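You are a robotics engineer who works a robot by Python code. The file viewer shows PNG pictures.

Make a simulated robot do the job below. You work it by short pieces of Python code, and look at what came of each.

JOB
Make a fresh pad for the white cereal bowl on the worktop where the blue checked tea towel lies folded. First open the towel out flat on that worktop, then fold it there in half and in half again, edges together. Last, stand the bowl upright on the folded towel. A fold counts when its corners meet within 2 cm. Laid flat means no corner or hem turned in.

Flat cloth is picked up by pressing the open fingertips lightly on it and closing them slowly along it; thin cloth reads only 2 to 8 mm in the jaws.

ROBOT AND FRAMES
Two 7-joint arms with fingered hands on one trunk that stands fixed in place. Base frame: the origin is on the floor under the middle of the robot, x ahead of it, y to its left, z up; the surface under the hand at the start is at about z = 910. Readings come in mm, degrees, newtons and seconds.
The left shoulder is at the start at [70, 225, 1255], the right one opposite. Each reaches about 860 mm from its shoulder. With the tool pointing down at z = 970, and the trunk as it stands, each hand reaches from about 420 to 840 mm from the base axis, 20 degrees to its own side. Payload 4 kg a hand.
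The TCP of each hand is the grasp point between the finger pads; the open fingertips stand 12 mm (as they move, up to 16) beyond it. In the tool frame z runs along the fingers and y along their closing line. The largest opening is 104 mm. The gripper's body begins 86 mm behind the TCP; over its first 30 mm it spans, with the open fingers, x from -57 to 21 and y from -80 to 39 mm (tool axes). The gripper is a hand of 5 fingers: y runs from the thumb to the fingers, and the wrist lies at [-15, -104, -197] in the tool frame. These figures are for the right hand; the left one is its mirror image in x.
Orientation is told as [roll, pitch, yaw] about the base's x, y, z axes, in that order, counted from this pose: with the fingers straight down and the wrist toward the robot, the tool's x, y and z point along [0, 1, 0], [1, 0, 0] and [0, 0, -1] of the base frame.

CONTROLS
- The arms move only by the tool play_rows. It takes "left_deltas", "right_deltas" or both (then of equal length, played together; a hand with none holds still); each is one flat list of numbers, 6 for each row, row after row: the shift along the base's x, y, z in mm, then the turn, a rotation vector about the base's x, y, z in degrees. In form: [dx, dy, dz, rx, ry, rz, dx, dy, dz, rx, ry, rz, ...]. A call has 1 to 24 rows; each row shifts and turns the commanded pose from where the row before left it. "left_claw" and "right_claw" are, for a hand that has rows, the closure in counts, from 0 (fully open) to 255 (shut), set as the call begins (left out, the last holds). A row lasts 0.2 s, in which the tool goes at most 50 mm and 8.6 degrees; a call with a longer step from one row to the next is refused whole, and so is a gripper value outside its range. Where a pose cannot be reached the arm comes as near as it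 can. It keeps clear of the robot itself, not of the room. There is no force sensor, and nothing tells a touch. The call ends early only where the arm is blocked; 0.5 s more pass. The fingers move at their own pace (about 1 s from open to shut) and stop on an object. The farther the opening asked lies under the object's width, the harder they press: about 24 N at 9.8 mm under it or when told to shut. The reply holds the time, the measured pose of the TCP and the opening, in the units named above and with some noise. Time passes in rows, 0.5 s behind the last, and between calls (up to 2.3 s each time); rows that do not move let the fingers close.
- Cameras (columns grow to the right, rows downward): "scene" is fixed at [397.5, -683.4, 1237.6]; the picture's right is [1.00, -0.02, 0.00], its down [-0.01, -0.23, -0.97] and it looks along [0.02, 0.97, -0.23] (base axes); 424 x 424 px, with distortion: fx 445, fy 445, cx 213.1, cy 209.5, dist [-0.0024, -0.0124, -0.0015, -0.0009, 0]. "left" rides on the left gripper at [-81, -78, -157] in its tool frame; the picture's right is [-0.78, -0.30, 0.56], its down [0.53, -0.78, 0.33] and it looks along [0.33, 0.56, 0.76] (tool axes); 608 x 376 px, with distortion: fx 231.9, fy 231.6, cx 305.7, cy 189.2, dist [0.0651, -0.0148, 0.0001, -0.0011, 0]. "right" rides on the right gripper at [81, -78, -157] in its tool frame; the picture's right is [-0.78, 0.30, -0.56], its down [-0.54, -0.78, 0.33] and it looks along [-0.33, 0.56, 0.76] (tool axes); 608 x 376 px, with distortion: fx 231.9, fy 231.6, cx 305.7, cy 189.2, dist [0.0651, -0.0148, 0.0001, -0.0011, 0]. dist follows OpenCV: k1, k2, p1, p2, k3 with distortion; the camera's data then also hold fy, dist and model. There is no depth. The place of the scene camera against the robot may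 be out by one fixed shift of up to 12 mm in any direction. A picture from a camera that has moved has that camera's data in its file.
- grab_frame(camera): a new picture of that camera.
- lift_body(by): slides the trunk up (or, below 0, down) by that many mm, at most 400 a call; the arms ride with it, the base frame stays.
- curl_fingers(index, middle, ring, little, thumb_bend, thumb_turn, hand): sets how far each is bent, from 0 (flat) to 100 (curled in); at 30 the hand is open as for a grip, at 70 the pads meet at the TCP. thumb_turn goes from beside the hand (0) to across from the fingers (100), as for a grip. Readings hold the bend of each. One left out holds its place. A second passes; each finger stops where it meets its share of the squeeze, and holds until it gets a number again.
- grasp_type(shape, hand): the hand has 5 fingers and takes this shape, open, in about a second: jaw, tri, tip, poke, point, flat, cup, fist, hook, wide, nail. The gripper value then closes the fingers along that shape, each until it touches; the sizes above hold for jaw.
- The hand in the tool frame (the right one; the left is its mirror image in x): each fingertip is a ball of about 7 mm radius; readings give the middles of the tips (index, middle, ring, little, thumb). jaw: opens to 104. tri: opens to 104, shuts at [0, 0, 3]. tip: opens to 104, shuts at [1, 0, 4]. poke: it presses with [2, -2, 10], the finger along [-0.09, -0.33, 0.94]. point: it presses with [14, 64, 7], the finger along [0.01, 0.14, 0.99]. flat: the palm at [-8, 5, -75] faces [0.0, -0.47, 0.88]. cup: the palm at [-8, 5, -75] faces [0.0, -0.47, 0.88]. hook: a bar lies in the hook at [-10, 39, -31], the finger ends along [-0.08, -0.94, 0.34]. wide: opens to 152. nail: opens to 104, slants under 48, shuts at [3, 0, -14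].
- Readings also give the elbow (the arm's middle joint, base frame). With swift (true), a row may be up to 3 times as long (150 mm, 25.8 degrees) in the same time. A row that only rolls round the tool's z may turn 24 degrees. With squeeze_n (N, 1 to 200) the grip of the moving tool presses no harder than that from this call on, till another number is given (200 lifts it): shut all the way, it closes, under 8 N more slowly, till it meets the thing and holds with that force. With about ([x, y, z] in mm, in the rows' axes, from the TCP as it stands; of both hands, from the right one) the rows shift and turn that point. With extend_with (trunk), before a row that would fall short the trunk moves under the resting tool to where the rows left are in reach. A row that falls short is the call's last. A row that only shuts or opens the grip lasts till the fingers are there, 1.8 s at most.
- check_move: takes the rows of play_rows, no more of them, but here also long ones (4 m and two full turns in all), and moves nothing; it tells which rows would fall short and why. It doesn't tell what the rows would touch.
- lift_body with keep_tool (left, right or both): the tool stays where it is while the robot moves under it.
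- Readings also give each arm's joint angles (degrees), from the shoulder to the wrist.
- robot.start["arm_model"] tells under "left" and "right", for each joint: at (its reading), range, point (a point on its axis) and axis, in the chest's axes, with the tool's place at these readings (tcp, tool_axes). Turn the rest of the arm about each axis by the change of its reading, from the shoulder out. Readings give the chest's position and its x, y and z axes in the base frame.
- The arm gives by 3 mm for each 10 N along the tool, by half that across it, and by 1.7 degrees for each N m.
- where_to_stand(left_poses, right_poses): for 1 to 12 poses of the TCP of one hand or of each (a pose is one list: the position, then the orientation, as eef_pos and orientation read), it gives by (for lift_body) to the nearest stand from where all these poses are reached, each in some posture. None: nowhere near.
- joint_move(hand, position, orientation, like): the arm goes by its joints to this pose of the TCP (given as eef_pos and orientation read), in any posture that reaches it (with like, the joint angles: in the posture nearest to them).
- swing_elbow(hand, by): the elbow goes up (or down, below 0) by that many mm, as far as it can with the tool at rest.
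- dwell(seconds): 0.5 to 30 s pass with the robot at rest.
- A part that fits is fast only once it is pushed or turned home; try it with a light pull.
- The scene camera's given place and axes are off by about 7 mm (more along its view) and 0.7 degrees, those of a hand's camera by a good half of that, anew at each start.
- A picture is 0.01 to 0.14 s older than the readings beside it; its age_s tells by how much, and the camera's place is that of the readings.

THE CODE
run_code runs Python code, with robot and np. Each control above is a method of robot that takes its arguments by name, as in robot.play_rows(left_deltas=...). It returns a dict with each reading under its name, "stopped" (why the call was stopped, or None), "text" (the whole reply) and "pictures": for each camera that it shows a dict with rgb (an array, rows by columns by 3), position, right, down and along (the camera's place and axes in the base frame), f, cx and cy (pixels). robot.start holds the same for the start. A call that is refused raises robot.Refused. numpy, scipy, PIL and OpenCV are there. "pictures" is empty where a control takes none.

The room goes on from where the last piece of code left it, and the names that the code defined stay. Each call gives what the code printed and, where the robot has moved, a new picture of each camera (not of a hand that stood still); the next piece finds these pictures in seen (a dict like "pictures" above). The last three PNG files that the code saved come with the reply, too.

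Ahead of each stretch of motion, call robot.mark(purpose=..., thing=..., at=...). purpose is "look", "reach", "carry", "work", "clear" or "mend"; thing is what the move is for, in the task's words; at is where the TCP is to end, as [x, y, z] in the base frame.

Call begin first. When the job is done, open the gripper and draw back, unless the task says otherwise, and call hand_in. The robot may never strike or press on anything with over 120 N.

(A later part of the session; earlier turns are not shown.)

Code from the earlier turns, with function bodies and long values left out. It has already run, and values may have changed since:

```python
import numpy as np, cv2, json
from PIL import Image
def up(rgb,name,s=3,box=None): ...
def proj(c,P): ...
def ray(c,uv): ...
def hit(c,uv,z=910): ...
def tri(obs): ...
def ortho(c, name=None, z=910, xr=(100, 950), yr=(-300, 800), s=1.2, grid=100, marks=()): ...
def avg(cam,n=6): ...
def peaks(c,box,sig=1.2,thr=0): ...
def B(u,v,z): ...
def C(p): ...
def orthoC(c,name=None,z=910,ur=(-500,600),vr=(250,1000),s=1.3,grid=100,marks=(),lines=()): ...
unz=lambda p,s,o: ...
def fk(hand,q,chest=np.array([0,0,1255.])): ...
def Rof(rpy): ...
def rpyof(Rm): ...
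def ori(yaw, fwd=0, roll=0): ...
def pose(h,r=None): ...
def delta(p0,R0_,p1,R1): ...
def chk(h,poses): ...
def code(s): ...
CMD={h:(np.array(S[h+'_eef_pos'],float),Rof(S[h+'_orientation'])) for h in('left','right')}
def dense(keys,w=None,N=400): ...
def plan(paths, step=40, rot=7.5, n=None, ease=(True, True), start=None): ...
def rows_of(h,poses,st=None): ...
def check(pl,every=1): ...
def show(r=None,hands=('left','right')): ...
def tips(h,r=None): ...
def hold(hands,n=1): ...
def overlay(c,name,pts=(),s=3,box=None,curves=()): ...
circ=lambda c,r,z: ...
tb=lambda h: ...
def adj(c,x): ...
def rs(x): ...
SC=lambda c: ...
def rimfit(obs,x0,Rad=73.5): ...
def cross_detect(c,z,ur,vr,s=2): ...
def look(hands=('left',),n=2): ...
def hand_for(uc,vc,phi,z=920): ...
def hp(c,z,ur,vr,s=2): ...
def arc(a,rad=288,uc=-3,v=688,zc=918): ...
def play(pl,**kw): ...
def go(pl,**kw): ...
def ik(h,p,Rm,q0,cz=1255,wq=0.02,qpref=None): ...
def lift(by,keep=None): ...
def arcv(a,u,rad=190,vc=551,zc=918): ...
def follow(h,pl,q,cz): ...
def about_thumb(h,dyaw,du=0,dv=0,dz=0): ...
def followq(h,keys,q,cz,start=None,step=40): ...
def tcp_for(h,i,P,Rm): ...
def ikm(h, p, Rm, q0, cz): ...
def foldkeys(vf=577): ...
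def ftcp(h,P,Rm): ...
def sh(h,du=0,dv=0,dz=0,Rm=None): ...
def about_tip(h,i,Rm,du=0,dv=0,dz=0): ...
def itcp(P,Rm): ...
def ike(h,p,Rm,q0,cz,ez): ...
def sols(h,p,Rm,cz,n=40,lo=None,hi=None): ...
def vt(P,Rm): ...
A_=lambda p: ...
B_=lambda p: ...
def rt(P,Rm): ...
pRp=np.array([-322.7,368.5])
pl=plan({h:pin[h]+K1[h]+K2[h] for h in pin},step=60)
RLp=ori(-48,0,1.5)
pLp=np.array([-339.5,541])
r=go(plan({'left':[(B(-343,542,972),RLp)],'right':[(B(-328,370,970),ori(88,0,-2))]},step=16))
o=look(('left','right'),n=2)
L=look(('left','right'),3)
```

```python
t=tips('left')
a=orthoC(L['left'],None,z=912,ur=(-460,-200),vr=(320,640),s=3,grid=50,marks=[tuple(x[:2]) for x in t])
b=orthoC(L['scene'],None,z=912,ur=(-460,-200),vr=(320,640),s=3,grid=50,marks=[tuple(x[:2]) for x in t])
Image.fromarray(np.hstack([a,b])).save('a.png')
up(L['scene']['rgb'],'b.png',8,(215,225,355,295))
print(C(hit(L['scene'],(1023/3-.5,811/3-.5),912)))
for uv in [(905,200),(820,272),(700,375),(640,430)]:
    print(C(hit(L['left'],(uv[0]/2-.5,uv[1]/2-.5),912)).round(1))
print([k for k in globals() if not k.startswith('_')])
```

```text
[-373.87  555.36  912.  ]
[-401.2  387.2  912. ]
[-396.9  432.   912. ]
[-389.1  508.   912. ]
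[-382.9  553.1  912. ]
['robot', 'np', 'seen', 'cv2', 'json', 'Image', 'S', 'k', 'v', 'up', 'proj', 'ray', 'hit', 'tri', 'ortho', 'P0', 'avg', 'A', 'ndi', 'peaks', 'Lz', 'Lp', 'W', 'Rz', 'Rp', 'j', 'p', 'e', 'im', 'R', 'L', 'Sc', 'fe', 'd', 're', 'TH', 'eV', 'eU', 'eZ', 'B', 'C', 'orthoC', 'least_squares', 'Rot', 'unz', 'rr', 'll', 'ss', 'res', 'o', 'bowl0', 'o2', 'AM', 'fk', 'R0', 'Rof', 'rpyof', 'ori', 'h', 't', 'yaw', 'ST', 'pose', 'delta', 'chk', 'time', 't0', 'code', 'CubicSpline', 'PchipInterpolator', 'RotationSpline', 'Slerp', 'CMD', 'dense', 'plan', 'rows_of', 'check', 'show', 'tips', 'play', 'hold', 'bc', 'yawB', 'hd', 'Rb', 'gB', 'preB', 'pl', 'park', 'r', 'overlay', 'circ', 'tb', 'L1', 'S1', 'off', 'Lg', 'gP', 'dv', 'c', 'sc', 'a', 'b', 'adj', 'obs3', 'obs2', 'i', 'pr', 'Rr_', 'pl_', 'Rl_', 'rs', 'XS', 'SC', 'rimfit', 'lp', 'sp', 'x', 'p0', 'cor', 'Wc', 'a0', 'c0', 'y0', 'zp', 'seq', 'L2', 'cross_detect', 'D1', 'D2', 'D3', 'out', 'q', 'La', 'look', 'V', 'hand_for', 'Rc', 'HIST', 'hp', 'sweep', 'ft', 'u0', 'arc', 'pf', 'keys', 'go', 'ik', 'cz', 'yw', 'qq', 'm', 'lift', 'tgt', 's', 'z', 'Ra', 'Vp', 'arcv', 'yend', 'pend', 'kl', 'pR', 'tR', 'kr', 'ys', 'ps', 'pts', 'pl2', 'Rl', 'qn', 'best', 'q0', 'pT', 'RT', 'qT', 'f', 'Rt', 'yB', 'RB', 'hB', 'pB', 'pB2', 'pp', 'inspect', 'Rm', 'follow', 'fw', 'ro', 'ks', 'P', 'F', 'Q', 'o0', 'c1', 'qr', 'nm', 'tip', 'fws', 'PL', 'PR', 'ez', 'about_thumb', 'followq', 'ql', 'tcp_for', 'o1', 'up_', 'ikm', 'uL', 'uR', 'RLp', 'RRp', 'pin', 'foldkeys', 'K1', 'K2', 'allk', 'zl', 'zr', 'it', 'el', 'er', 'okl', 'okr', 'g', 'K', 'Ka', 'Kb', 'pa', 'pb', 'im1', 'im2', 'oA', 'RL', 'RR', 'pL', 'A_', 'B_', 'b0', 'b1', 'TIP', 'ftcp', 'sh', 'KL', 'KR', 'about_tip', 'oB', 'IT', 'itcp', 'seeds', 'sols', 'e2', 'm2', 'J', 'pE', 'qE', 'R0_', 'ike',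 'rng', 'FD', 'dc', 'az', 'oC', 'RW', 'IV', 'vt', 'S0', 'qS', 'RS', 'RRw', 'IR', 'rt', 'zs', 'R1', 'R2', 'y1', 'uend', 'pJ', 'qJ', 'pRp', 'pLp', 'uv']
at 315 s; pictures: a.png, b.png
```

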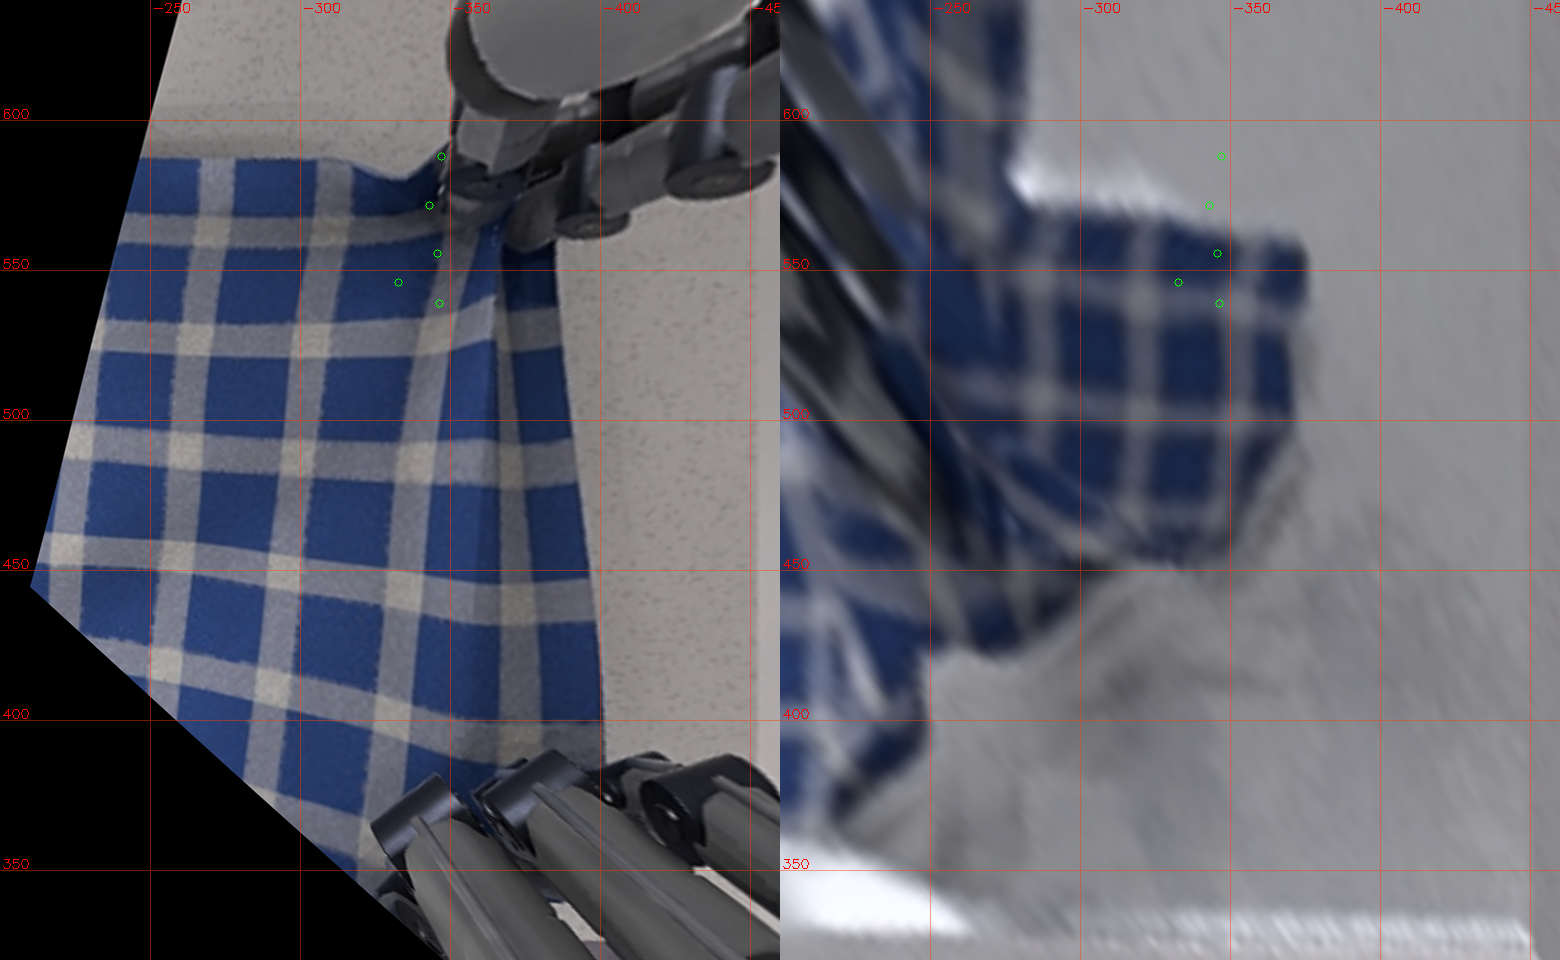

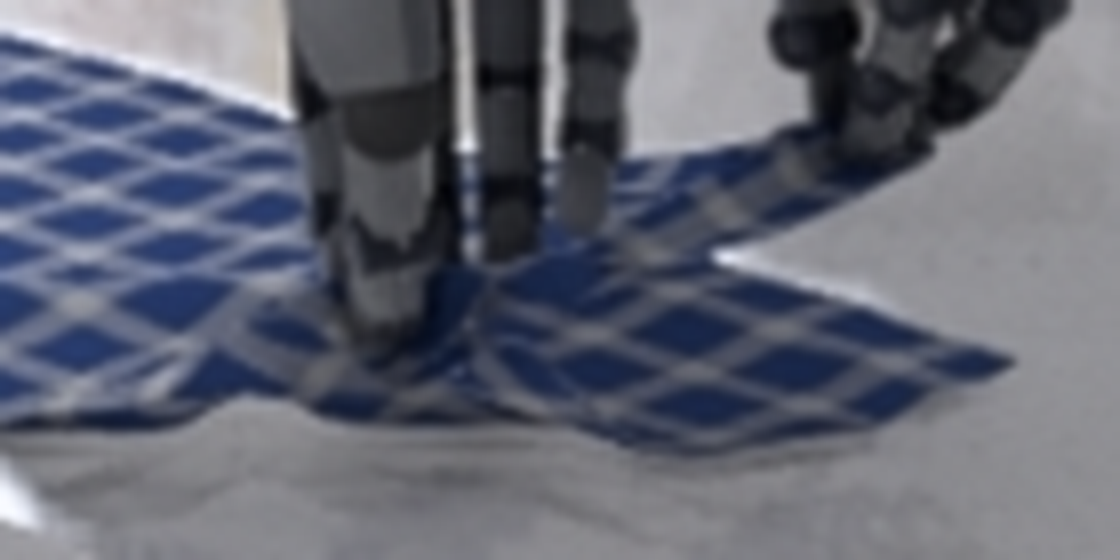

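```python
print(C(pLp),C(pRp))
robot.mark(purpose='mend',thing='far right corner of the tea towel (both layers)',at=[float(x) for x in B(-340,542,927)])
pl=plan({'left':[(B(-340,542,928),CMD['left'][1])],'right':[(B(-328,370,934),CMD['right'][1])]},step=18)
go(pl);show()
L=look(('left',),3)
t=tips('left');print(t.round(1))
a=orthoC(L['left'],None,z=914,ur=(-420,-230),vr=(400,620),s=4,grid=50,marks=[tuple(x[:2]) for x in t])
b=orthoC(L['scene'],None,z=913,ur=(-420,-230),vr=(400,620),s=4,grid=50,marks=[tuple(x[:2]) for x in t])
Image.fromarray(np.hstack([a,b])).save('a.png')
up(L['scene']['rgb'],'b.png',8,(215,225,355,295))
up(L['left']['rgb'],'c.png',4,(220,100,520,340))
```

```text
Traceback (most recent call last):
  File "code146", line 1, in <module>
    print(C(pLp),C(pRp))
          ~^^^^^
  File "code5", line 11, in C
    def C(p): p=np.asarray(p);return np.stack([p@eU,p@eV,p[...,2]],-1)
                                               ~^~~
ValueError: matmul: Input operand 1 has a mismatch in its core dimension 0, with gufunc signature (n?,k),(k,m?)->(n?,m?) (size 3 is different from 2)
at 315 s; pictures: none, as the robot has not moved
```

```python
print(pLp,pRp)
robot.mark(purpose='mend',thing='far right corner of the tea towel (both layers)',at=[float(x) for x in B(-340,542,927)])
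pl=plan({'left':[(B(-340,542,928),CMD['left'][1])],'right':[(B(-328,370,934),CMD['right'][1])]},step=18)
go(pl);show()
L=look(('left',),3)
t=tips('left');print(t.round(1))
a=orthoC(L['left'],None,z=914,ur=(-420,-230),vr=(400,620),s=4,grid=50,marks=[tuple(x[:2]) for x in t])
b=orthoC(L['scene'],None,z=913,ur=(-420,-230),vr=(400,620),s=4,grid=50,marks=[tuple(x[:2]) for x in t])
Image.fromarray(np.hstack([a,b])).save('a.png')
up(L['scene']['rgb'],'b.png',8,(215,225,355,295))
up(L['left']['rgb'],'c.png',4,(220,100,520,340))
```

```text
[-339.5  541. ] [-322.7  368.5]
t 316.2 stopped None chest [-0.2, 0.5, 1407.4]
left uvz [-341.2  544.5  926.6] rpy [1.6, 0.0, -47.9] err(uvz) [-1.2  2.5 -1.4] open 0.0 bend [70.0, 71.0, 72.0, 72.0, 70.0, 100.0] 
   q [36.3, 19.4, -36.5, 62.7, 53.5, -53.4, -34.9] elbow uvz [  36.  418. 1159.]
right uvz [-328.3  369.6  934.1] rpy [-2.0, 0.1, 88.1] err(uvz) [-0.3 -0.4  0.1] open 11.5 bend [70.0, 69.0, 70.0, 70.0, 66.0, 100.0] 
   q [49.5, 19.4, -77.5, 75.6, 77.4, -47.9, -44.3] elbow uvz [-445.   -2. 1208.]
[[-344.8  538.6  922.9]
 [-344.1  555.3  923.1]
 [-341.2  571.4  927.3]
 [-345.3  587.5  942.1]
 [-331.1  545.7  922.4]]
at 316 s; pictures: scene, right, left, a.png, b.png, c.png
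```

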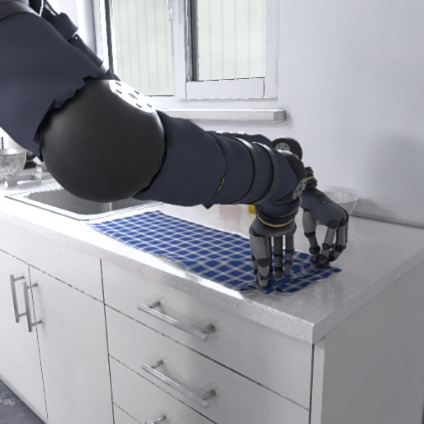

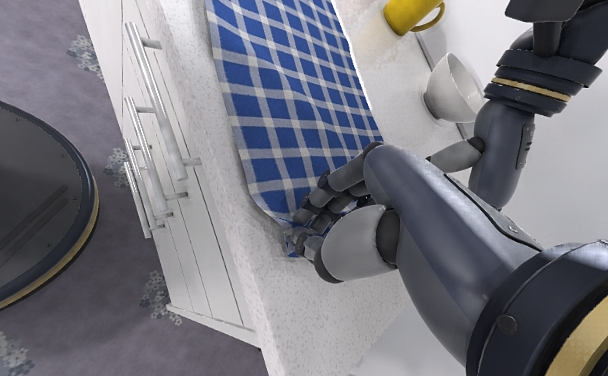

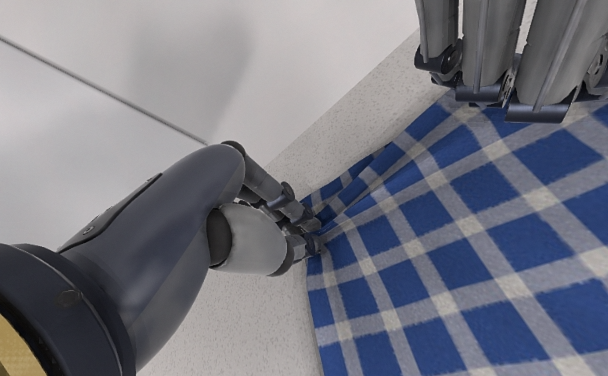

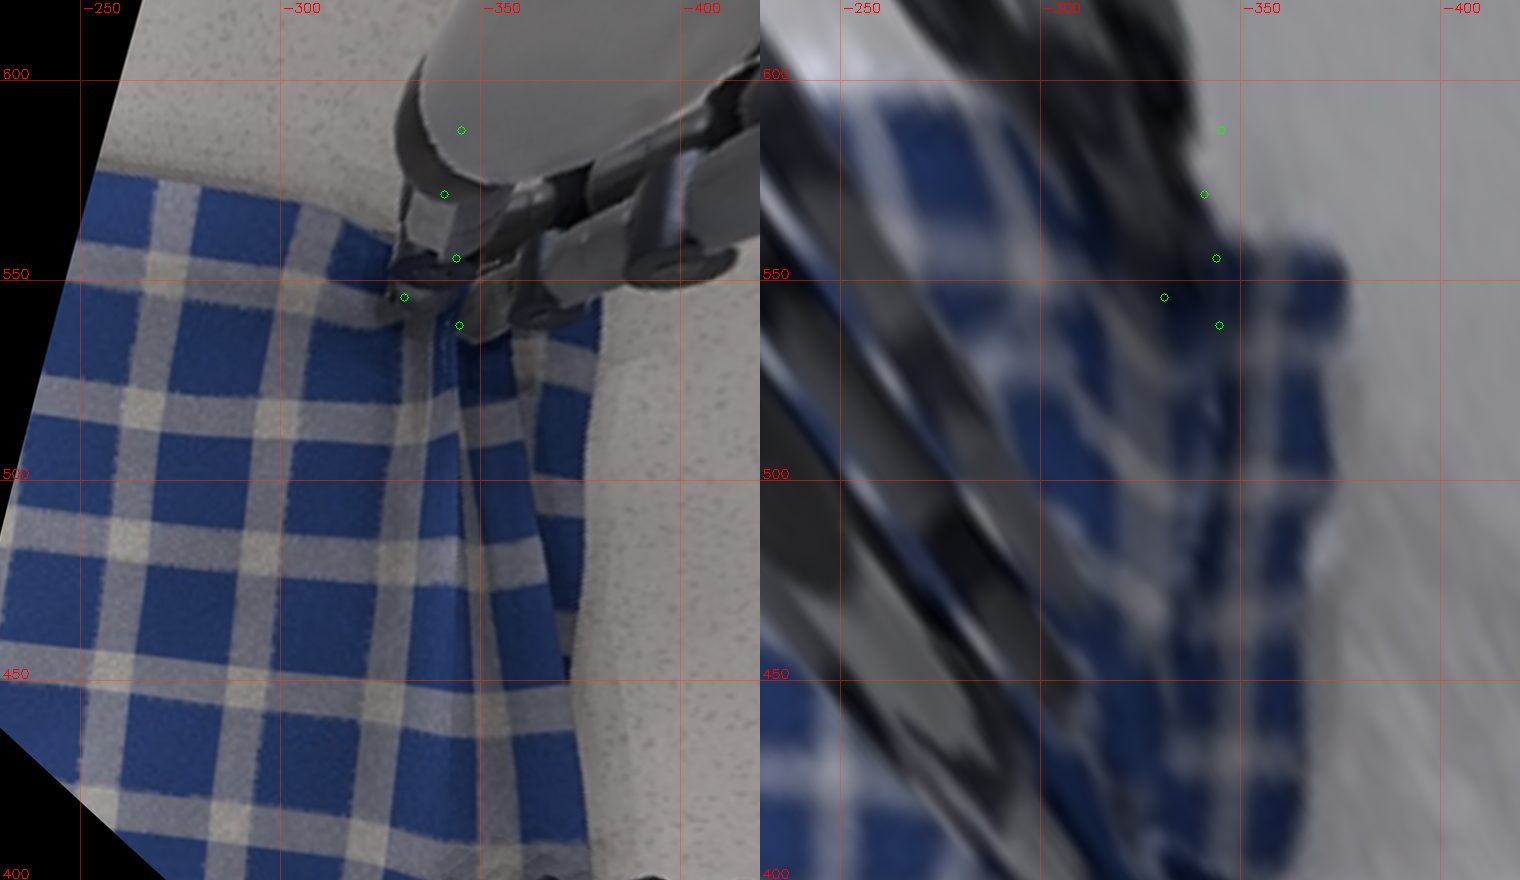

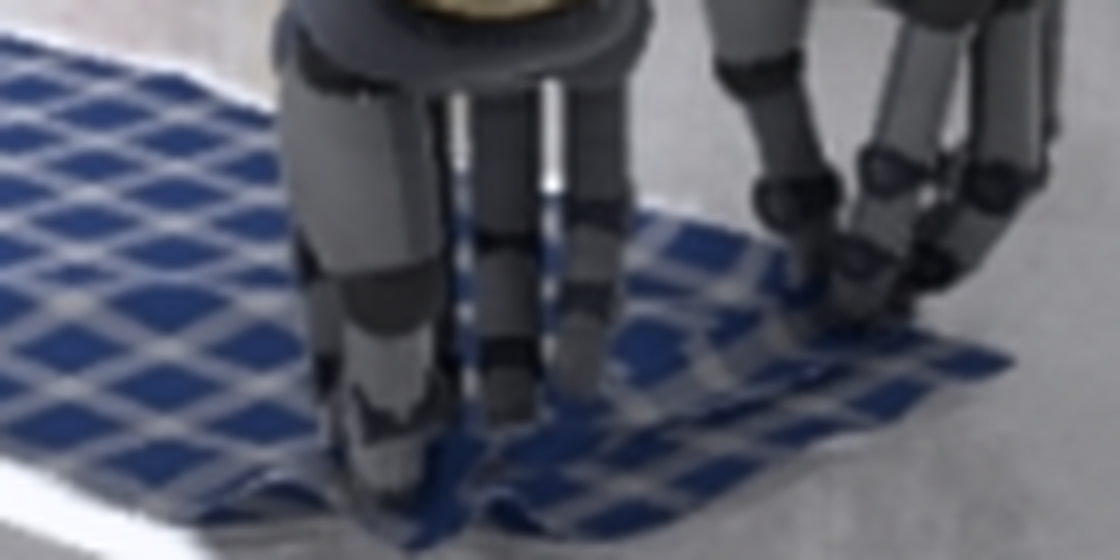

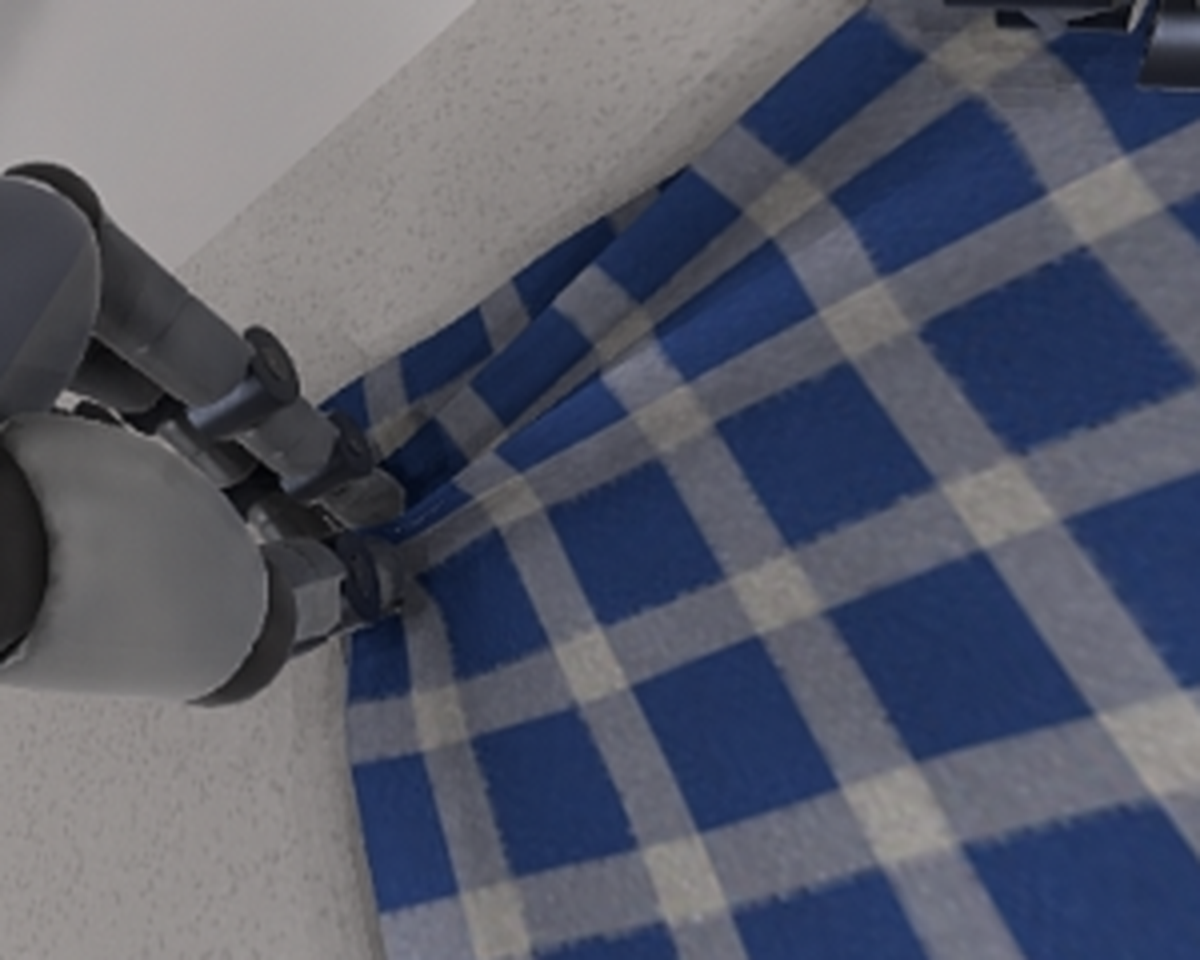

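```python
pl=plan({'left':[sh('left',10,-4,-1)]},step=8)
play(pl)
pl=plan({'left':[sh('left',-8,-2,2)]},n=4)
play(pl,left_claw=147)
show(hands=('left',))
L=look(('left',),3)
t=tips('left');print(t.round(1))
def views(L,t,ur=(-420,-230),vr=(400,620)):
    a=orthoC(L['left'],None,z=914,ur=ur,vr=vr,s=4,grid=50,marks=[tuple(x[:2]) for x in t])
    b=orthoC(L['scene'],None,z=913,ur=ur,vr=vr,s=4,grid=50,marks=[tuple(x[:2]) for x in t])
    Image.fromarray(np.hstack([a,b])).save('a.png')
    up(L['scene']['rgb'],'b.png',8,(215,225,355,295))
    up(L['left']['rgb'],'c.png',4,(220,100,520,340))
views(L,t)
```

```text
t 318.6 stopped None chest [0.0, 0.3, 1407.4]
left uvz [-337.4  537.1  929.3] rpy [1.7, 0.1, -48.0] err(uvz) [0.6 1.1 0.3] open 43.0 bend [53.0, 53.0, 53.0, 53.0, 54.0, 100.0] 
   q [35.0, 20.2, -36.6, 65.7, 52.4, -54.0, -33.0] elbow uvz [  46.  418. 1159.]
[[-365.9  530.1  925. ]
 [-366.8  546.5  925.3]
 [-367.2  563.7  929.6]
 [-370.8  578.   942.7]
 [-307.6  539.2  926.6]]
at 319 s; pictures: scene, left, a.png, b.png, c.png
```

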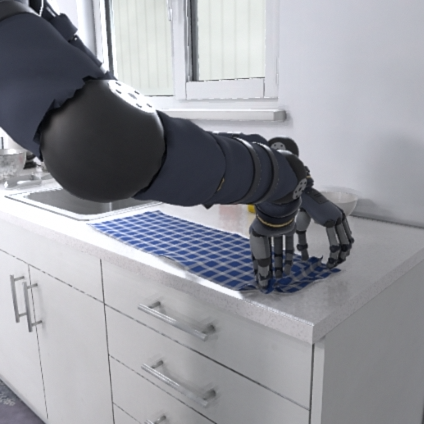

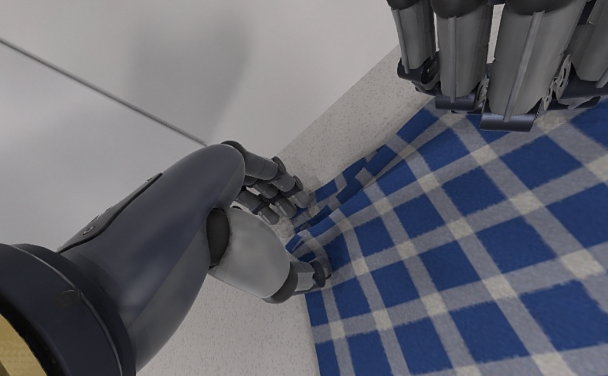

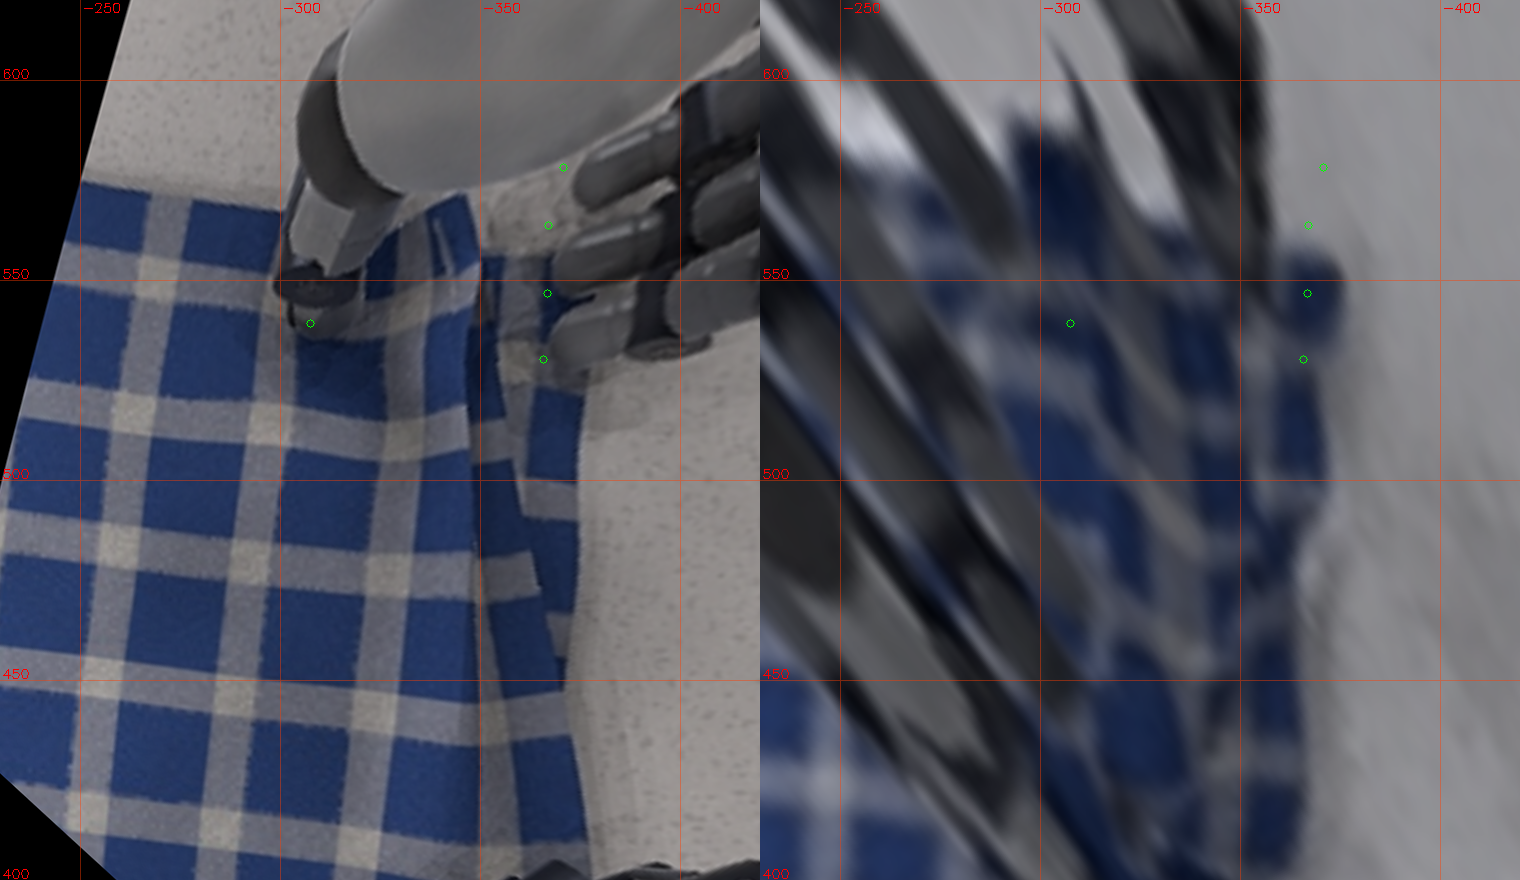

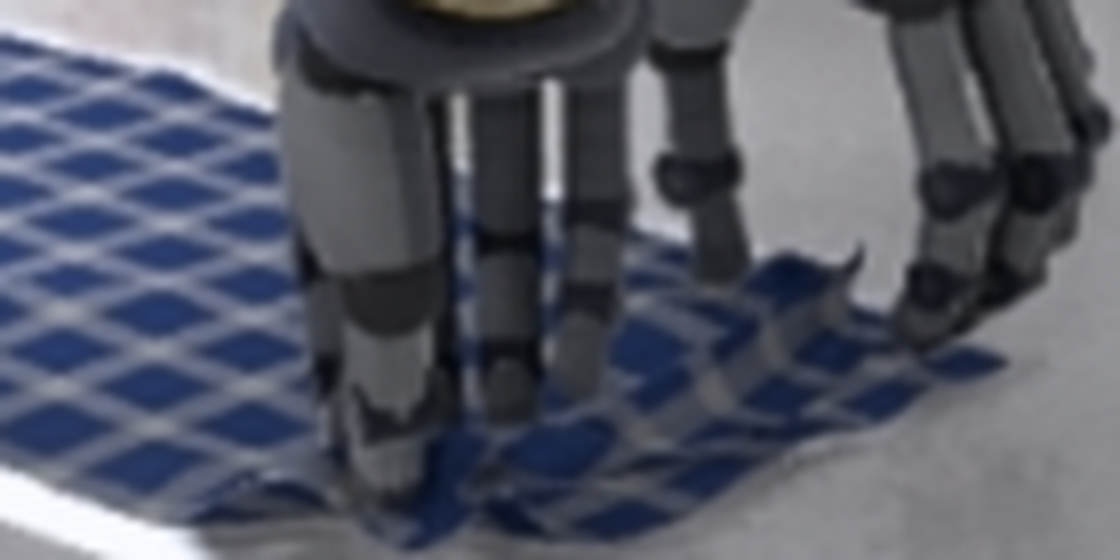

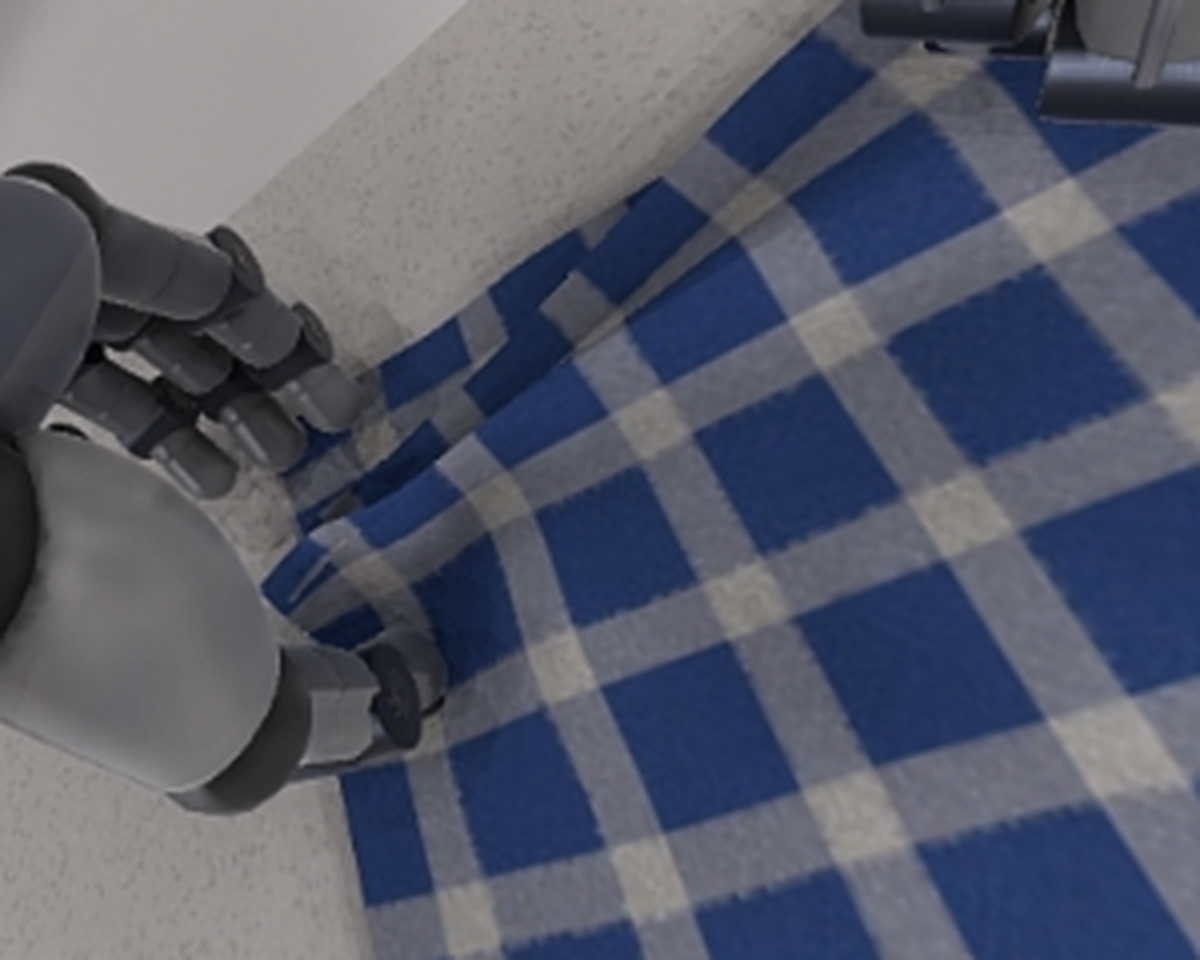

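```python
pl=plan({'left':[(B(-338.5,534.5,921),CMD['left'][1])]},step=6)
play(pl);show(hands=('left',));print(tips('left').round(1))
for i in range(3):
    e=(pose('left')[0]-CMD['left'][0])[2]
    if e>1.8: break
    play(plan({'left':[sh('left',0,0,-1.5)]},n=1));show(hands=('left',));print(tips('left').round(1))
L=look(('left',),3);views(L,tips('left'))
```

```text
t 319.6 stopped None chest [-0.2, -0.8, 1407.4]
left uvz [-338.7  535.6  924.2] rpy [1.7, 0.0, -47.8] err(uvz) [-0.2  1.1  3.2] open 43.7 bend [53.0, 53.0, 53.0, 53.0, 54.0, 100.0] 
   q [35.0, 19.6, -36.7, 64.4, 52.4, -53.0, -33.6] elbow uvz [  43.  415. 1158.]
[[-367.2  528.7  919.9]
 [-368.   545.1  920.2]
 [-369.9  562.9  925.2]
 [-371.9  576.6  937.7]
 [-308.9  537.5  921.4]]
at 320 s; pictures: scene, left, a.png, b.png, c.png
```

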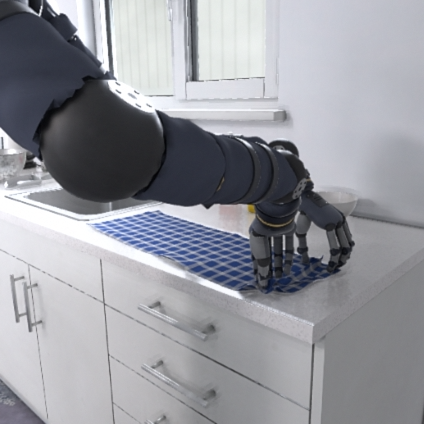

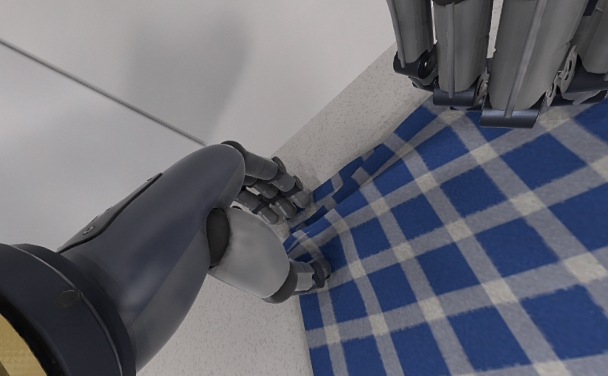

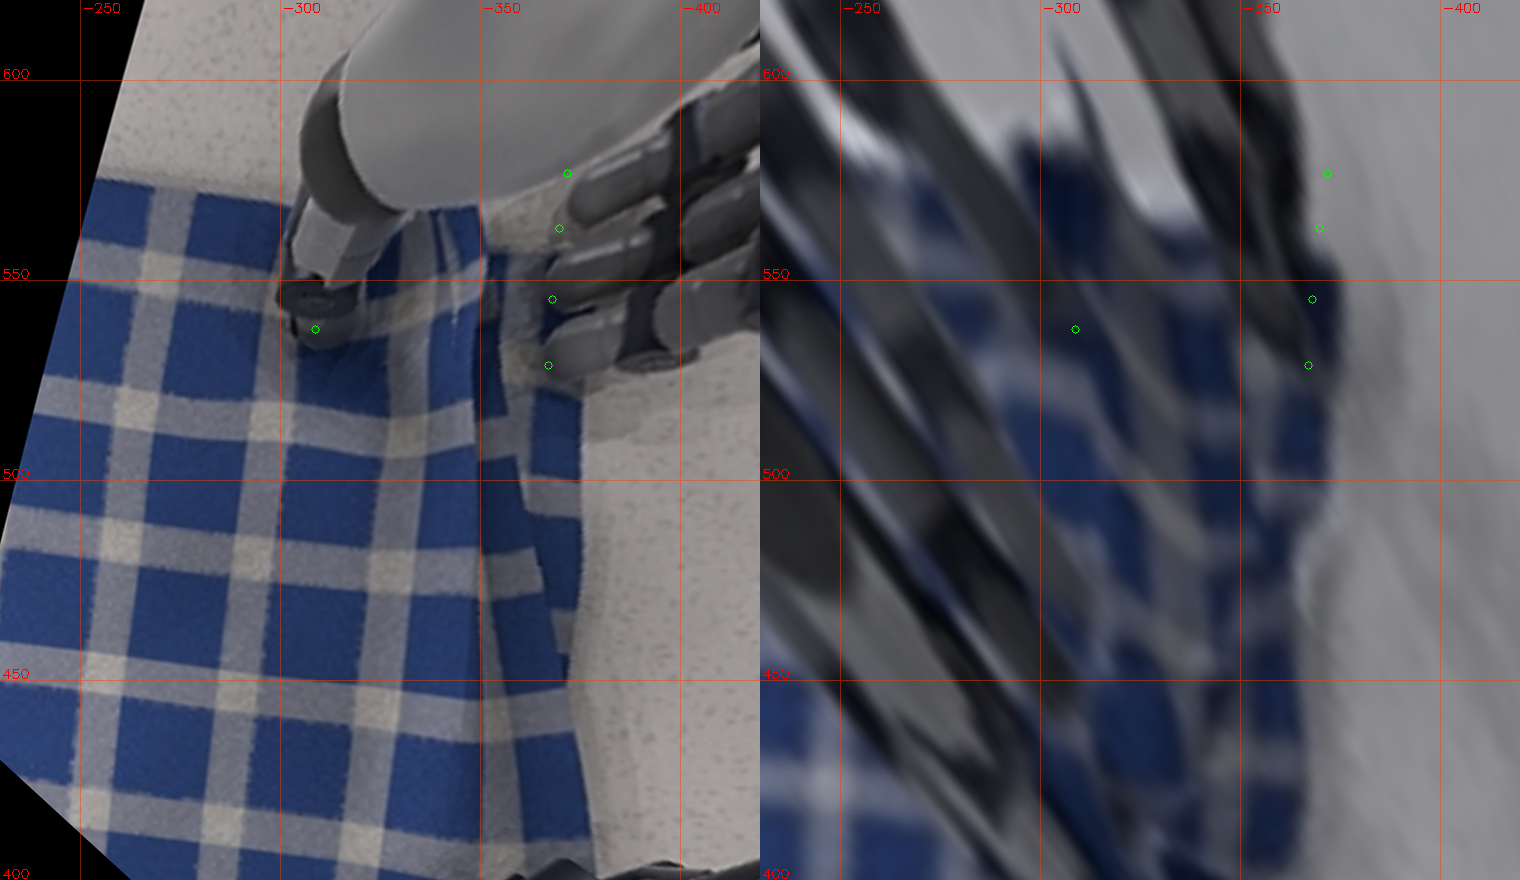

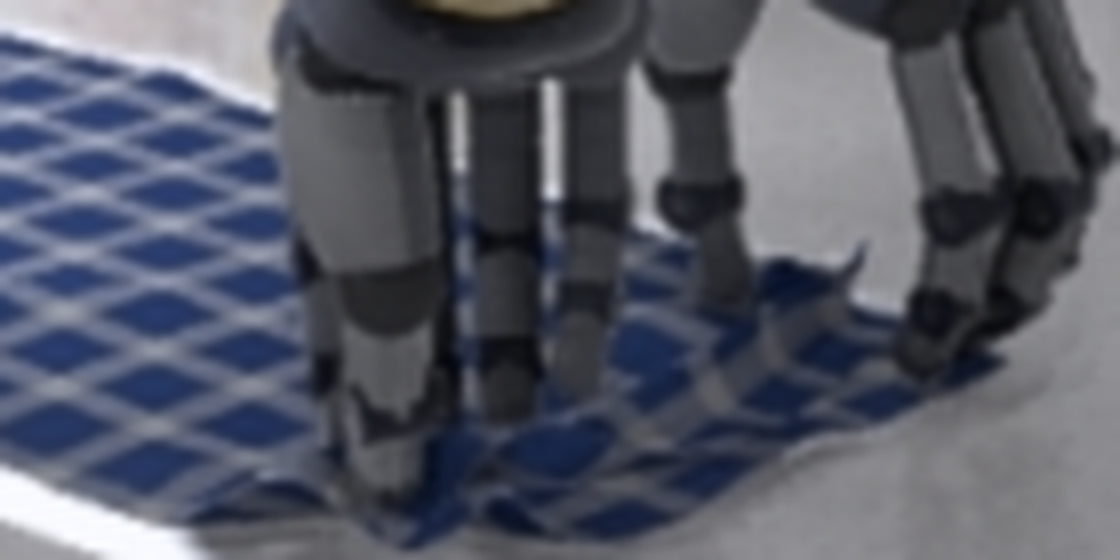

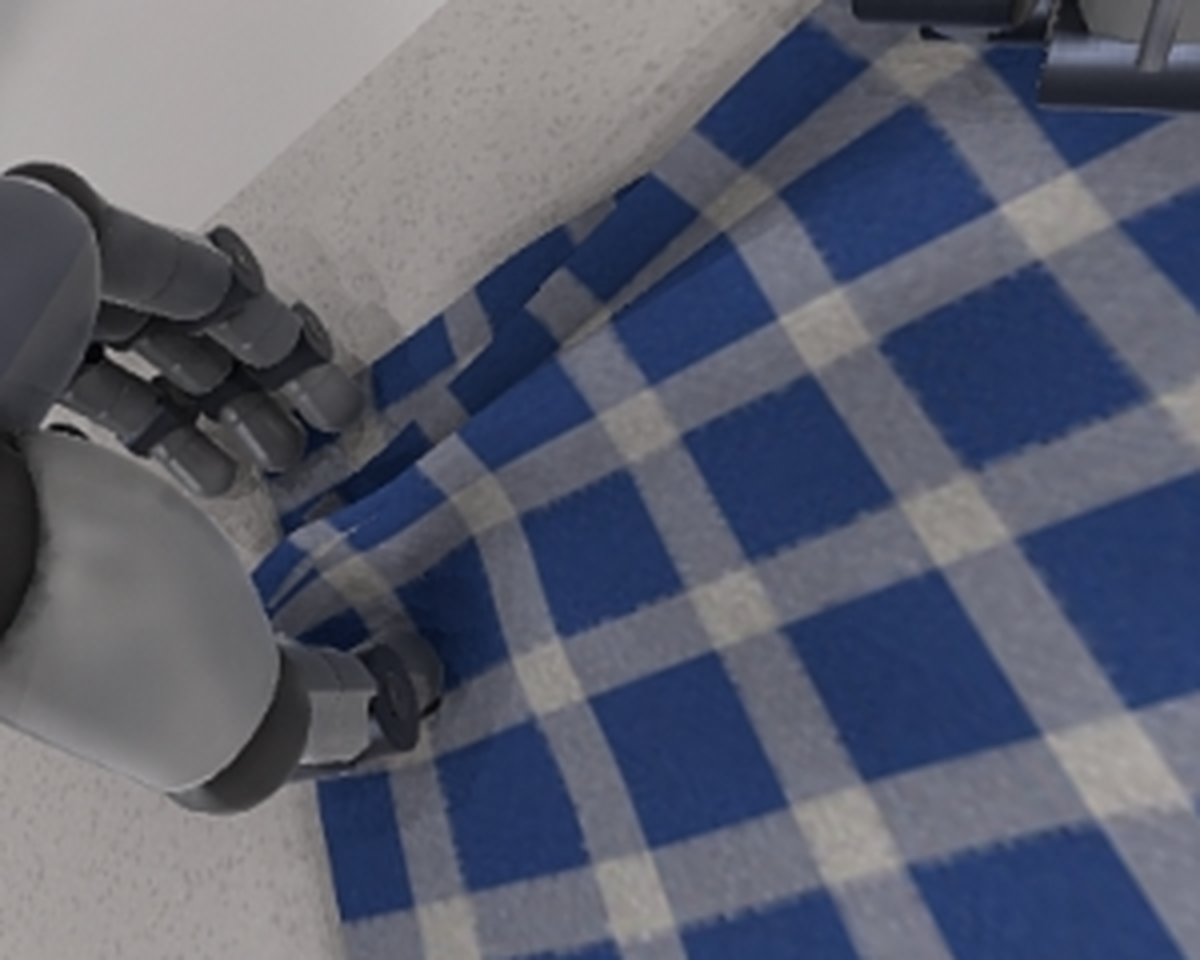

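```python
Rn=ori(-48,-2,1.5)
play(plan({'left':[about_tip('left',4,Rn)]},n=1))
show(hands=('left',));print(tips('left').round(1))
play(plan({'left':[sh('left',11,0,0)]},n=4),left_claw=200)
show(hands=('left',));print(tips('left').round(1))
L=look(('left',),3);views(L,tips('left'))
```

```text
t 320.4 stopped None chest [-0.6, -0.9, 1407.4]
left uvz [-338.7  535.6  923.3] rpy [1.2, 1.3, -47.8] err(uvz) [-0.1  1.   3.3] open 43.1 bend [54.0, 53.0, 53.0, 53.0, 53.0, 100.0] 
   q [36.1, 19.0, -37.2, 63.1, 52.0, -54.3, -33.2] elbow uvz [  38.  418. 1162.]
[[-367.1  528.7  918.2]
 [-367.9  545.   918.6]
 [-369.9  562.9  923.3]
 [-372.2  576.7  935.7]
 [-308.8  537.5  921.2]]
t 321.8 stopped None chest [-0.1, -1.1, 1407.4]
left uvz [-329.1  534.   923.1] rpy [1.4, 1.5, -47.9] err(uvz) [-1.5 -0.5  3.1] open 20.2 bend [64.0, 65.0, 66.0, 65.0, 64.0, 100.0] 
   q [34.6, 20.5, -37.0, 65.7, 52.0, -54.6, -32.6] elbow uvz [  46.  419. 1160.]
[[-344.8  526.9  919.2]
 [-344.1  544.   920.9]
 [-343.5  560.9  923. ]
 [-347.4  574.7  935. ]
 [-318.9  533.3  921.4]]
at 322 s; pictures: scene, left, a.png, b.png, c.png
```

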